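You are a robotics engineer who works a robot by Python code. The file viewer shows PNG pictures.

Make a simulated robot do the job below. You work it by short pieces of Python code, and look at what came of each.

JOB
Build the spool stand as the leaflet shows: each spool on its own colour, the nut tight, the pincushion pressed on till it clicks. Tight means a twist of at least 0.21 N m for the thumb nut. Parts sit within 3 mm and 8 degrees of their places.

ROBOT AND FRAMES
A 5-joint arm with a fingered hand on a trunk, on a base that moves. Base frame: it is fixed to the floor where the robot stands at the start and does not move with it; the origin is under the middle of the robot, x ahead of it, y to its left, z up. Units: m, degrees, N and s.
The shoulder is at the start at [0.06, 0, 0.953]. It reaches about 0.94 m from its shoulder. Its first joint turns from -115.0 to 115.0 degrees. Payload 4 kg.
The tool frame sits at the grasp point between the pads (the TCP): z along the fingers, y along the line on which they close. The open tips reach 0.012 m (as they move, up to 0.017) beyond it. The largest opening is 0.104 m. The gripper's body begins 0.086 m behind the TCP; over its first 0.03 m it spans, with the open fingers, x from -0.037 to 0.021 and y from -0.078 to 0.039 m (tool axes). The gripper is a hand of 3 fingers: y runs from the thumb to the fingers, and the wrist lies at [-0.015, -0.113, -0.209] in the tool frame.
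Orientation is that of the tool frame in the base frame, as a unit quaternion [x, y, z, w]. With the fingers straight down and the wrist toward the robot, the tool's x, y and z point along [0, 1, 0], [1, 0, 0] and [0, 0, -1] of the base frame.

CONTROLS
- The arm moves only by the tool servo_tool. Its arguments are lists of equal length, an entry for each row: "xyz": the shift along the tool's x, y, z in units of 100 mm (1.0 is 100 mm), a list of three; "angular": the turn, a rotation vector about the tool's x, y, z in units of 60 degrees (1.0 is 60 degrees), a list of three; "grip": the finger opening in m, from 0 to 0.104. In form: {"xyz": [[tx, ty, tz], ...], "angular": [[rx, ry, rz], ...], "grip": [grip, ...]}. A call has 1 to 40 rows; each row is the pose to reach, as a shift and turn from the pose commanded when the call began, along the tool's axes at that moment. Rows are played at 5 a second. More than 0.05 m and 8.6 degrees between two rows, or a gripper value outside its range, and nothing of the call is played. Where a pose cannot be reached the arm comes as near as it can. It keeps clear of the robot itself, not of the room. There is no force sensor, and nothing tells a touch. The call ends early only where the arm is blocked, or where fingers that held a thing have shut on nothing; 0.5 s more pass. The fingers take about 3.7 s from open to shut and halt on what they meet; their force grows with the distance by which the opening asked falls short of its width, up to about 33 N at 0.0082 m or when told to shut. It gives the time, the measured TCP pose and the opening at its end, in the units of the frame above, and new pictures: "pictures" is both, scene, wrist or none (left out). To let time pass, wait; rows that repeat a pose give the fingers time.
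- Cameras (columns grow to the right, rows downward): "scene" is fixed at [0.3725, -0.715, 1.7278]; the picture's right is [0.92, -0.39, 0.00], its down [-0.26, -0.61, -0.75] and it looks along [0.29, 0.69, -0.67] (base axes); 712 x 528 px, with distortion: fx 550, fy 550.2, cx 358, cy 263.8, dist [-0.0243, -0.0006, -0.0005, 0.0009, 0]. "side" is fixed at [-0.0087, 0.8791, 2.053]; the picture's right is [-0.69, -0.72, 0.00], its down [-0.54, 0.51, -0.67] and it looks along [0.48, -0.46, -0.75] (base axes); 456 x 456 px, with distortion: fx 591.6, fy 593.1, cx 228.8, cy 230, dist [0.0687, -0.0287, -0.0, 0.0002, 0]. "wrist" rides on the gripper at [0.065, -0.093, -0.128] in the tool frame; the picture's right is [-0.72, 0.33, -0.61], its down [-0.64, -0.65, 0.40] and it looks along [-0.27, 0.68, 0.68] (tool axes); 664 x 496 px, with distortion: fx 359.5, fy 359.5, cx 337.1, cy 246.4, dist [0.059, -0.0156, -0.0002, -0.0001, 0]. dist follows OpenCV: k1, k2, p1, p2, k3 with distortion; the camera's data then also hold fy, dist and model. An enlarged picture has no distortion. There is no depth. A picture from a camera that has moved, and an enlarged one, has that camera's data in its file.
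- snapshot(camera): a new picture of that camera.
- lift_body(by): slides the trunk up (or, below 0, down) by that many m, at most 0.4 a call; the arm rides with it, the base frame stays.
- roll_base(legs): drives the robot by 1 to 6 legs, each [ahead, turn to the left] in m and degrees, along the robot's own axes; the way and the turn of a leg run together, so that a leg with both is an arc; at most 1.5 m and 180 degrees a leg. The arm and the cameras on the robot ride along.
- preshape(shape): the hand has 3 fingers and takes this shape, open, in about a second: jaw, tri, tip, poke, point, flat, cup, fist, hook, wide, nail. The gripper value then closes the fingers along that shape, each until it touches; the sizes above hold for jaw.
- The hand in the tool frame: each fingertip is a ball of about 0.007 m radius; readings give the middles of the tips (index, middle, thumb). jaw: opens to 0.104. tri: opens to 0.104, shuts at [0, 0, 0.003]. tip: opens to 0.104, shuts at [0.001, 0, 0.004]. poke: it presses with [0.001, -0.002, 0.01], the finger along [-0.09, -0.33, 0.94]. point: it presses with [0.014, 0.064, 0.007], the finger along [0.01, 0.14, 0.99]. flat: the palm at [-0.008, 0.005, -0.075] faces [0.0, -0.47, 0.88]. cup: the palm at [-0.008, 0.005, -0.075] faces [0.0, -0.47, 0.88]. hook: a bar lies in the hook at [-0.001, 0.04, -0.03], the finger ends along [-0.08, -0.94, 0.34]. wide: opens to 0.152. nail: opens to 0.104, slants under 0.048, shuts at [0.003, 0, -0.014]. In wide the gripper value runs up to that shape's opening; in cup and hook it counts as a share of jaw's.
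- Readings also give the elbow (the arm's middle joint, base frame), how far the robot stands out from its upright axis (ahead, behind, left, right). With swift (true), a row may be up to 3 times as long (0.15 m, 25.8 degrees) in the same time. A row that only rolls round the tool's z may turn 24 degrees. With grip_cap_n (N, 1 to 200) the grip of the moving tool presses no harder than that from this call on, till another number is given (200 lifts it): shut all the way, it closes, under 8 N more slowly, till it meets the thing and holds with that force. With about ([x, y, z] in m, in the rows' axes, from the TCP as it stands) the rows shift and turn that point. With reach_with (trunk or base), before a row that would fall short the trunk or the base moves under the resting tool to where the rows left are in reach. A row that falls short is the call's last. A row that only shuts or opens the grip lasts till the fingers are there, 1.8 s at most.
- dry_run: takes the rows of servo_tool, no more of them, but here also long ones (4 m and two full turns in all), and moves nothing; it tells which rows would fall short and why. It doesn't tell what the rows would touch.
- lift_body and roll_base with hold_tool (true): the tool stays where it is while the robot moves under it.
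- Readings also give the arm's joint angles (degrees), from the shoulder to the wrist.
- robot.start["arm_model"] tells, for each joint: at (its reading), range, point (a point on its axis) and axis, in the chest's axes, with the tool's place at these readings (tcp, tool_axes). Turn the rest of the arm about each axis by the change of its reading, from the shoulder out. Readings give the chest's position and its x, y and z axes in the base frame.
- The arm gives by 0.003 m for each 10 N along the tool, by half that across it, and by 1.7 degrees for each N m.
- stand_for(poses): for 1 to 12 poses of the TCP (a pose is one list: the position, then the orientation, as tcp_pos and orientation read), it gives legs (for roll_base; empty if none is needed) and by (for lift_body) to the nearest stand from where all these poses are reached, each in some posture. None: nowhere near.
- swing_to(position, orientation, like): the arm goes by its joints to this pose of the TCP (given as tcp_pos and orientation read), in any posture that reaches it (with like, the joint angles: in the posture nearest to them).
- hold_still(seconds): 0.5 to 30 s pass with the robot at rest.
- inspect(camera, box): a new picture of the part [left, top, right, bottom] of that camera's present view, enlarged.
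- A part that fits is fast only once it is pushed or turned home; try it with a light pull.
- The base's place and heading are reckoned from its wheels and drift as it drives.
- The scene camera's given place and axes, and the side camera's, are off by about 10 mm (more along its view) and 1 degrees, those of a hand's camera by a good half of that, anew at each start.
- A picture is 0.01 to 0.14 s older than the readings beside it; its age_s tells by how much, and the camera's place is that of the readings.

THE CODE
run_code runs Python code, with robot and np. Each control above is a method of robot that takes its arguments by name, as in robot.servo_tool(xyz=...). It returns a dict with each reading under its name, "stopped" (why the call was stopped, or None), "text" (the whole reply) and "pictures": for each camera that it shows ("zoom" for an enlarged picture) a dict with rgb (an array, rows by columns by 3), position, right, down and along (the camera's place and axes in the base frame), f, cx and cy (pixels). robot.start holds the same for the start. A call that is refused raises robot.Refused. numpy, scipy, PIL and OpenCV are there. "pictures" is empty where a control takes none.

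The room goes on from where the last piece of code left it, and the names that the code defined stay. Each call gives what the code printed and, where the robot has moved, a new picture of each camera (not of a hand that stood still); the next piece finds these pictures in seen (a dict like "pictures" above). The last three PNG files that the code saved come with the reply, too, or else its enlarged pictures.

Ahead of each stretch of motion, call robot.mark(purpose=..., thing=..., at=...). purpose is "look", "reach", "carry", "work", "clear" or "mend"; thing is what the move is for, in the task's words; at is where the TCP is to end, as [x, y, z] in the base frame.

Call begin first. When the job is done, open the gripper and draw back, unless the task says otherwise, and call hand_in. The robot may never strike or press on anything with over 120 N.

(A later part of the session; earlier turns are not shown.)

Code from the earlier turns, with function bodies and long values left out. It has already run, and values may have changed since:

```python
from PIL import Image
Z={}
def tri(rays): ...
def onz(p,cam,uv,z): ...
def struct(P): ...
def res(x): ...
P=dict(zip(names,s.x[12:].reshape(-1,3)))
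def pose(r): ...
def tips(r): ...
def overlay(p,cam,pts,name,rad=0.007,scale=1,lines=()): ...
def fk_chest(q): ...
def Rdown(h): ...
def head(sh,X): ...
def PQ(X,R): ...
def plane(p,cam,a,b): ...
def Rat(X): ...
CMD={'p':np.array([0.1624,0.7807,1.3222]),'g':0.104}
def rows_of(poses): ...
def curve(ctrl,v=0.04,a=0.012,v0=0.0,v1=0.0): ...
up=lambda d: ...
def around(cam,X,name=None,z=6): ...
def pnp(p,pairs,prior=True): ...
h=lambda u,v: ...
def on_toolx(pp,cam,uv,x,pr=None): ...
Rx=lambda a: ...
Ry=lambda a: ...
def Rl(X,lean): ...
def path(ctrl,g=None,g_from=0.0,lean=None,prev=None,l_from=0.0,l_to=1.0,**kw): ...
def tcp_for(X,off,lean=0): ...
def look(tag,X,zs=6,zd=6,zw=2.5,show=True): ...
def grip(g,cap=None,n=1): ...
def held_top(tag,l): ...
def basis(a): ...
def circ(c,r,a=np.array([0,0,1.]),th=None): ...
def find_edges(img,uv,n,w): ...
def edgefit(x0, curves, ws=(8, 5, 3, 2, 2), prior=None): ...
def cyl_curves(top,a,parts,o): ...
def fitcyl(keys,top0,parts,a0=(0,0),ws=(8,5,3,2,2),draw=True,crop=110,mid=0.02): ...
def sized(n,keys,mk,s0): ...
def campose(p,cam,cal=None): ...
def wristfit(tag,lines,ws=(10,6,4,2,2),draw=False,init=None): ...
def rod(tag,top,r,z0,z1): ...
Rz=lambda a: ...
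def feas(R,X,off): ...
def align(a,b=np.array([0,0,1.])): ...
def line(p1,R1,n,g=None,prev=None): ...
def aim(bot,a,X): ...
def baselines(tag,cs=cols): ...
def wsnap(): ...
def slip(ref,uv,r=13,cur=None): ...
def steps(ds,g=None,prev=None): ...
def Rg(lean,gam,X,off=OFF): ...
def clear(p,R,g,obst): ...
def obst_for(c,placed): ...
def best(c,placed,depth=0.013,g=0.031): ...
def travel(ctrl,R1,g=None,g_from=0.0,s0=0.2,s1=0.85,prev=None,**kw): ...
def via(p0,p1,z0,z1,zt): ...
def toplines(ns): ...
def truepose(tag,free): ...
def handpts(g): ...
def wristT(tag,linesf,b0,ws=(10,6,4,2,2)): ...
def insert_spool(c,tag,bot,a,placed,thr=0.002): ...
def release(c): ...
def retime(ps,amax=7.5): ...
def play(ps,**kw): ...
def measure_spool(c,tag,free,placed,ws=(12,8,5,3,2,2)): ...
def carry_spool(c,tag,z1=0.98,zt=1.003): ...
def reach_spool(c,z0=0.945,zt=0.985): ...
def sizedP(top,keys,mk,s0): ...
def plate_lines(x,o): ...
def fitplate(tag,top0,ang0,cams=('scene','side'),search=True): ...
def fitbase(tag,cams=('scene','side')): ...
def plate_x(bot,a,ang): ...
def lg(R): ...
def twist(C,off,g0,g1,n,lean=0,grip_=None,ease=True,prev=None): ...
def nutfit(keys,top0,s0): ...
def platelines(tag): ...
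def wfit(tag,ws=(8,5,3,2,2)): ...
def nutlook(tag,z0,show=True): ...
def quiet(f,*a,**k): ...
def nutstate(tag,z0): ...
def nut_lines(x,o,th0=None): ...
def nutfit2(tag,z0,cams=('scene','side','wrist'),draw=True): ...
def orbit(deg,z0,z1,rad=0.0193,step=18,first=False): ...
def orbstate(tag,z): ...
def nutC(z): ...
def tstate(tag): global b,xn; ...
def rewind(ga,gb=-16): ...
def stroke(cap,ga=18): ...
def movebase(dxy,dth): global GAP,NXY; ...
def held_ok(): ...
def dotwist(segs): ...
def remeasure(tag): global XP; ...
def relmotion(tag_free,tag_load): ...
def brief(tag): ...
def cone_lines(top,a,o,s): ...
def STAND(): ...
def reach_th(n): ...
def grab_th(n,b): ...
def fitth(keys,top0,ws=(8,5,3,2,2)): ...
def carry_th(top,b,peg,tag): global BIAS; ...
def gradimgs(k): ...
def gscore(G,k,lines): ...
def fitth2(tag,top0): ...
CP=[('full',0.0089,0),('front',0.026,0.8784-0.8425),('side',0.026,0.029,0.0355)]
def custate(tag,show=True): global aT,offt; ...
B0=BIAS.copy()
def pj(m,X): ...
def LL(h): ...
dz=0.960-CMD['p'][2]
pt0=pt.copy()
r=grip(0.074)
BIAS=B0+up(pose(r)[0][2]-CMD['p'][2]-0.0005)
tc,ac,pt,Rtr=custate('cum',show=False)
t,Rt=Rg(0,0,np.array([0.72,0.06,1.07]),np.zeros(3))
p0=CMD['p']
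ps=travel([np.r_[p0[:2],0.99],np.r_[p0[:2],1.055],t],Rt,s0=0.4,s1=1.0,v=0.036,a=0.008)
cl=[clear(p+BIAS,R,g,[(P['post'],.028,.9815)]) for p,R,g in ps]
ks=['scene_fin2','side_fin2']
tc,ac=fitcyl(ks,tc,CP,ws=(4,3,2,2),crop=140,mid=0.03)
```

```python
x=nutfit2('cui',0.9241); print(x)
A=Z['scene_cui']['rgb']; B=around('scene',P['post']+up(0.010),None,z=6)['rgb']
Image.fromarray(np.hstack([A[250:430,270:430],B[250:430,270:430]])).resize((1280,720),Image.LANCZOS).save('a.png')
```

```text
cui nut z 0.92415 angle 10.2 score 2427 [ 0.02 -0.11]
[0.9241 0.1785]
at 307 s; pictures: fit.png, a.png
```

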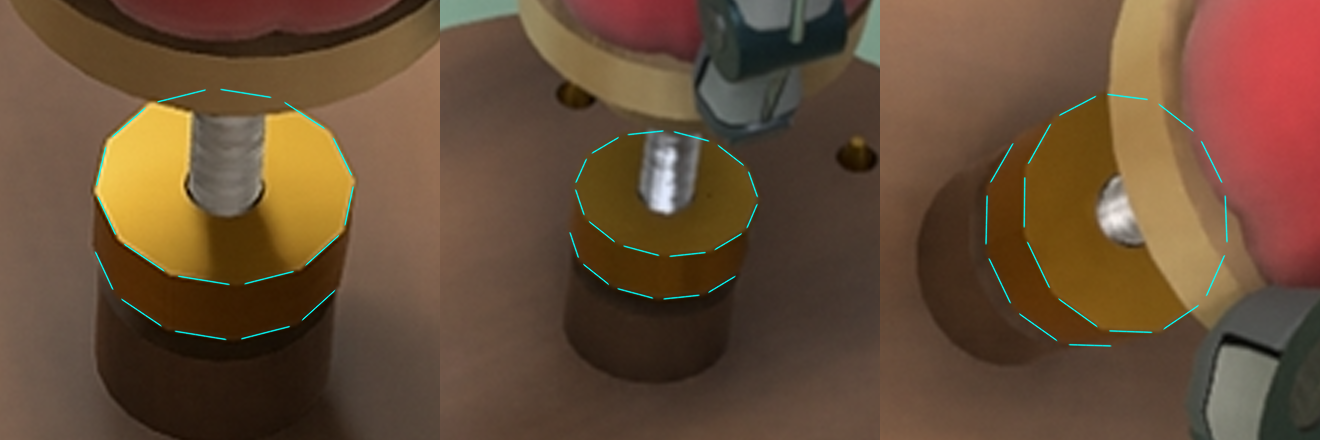

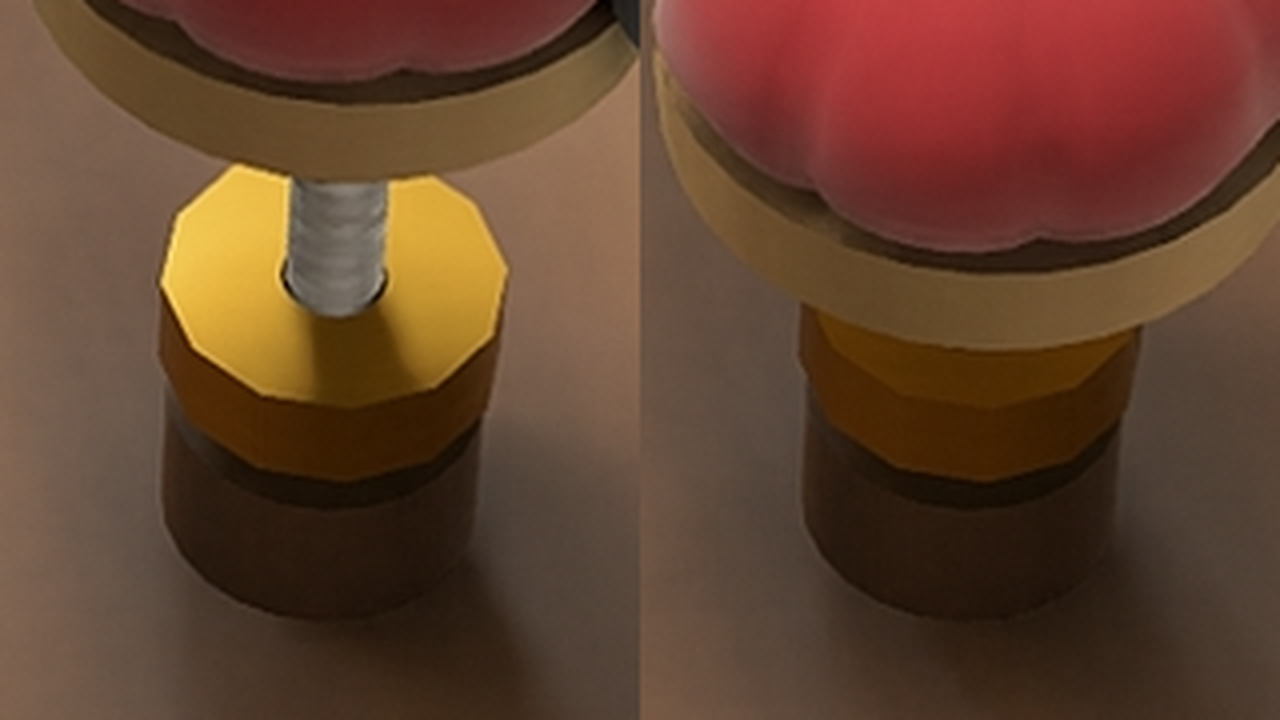

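Request:
hand_in()

```text
Handed in.
```

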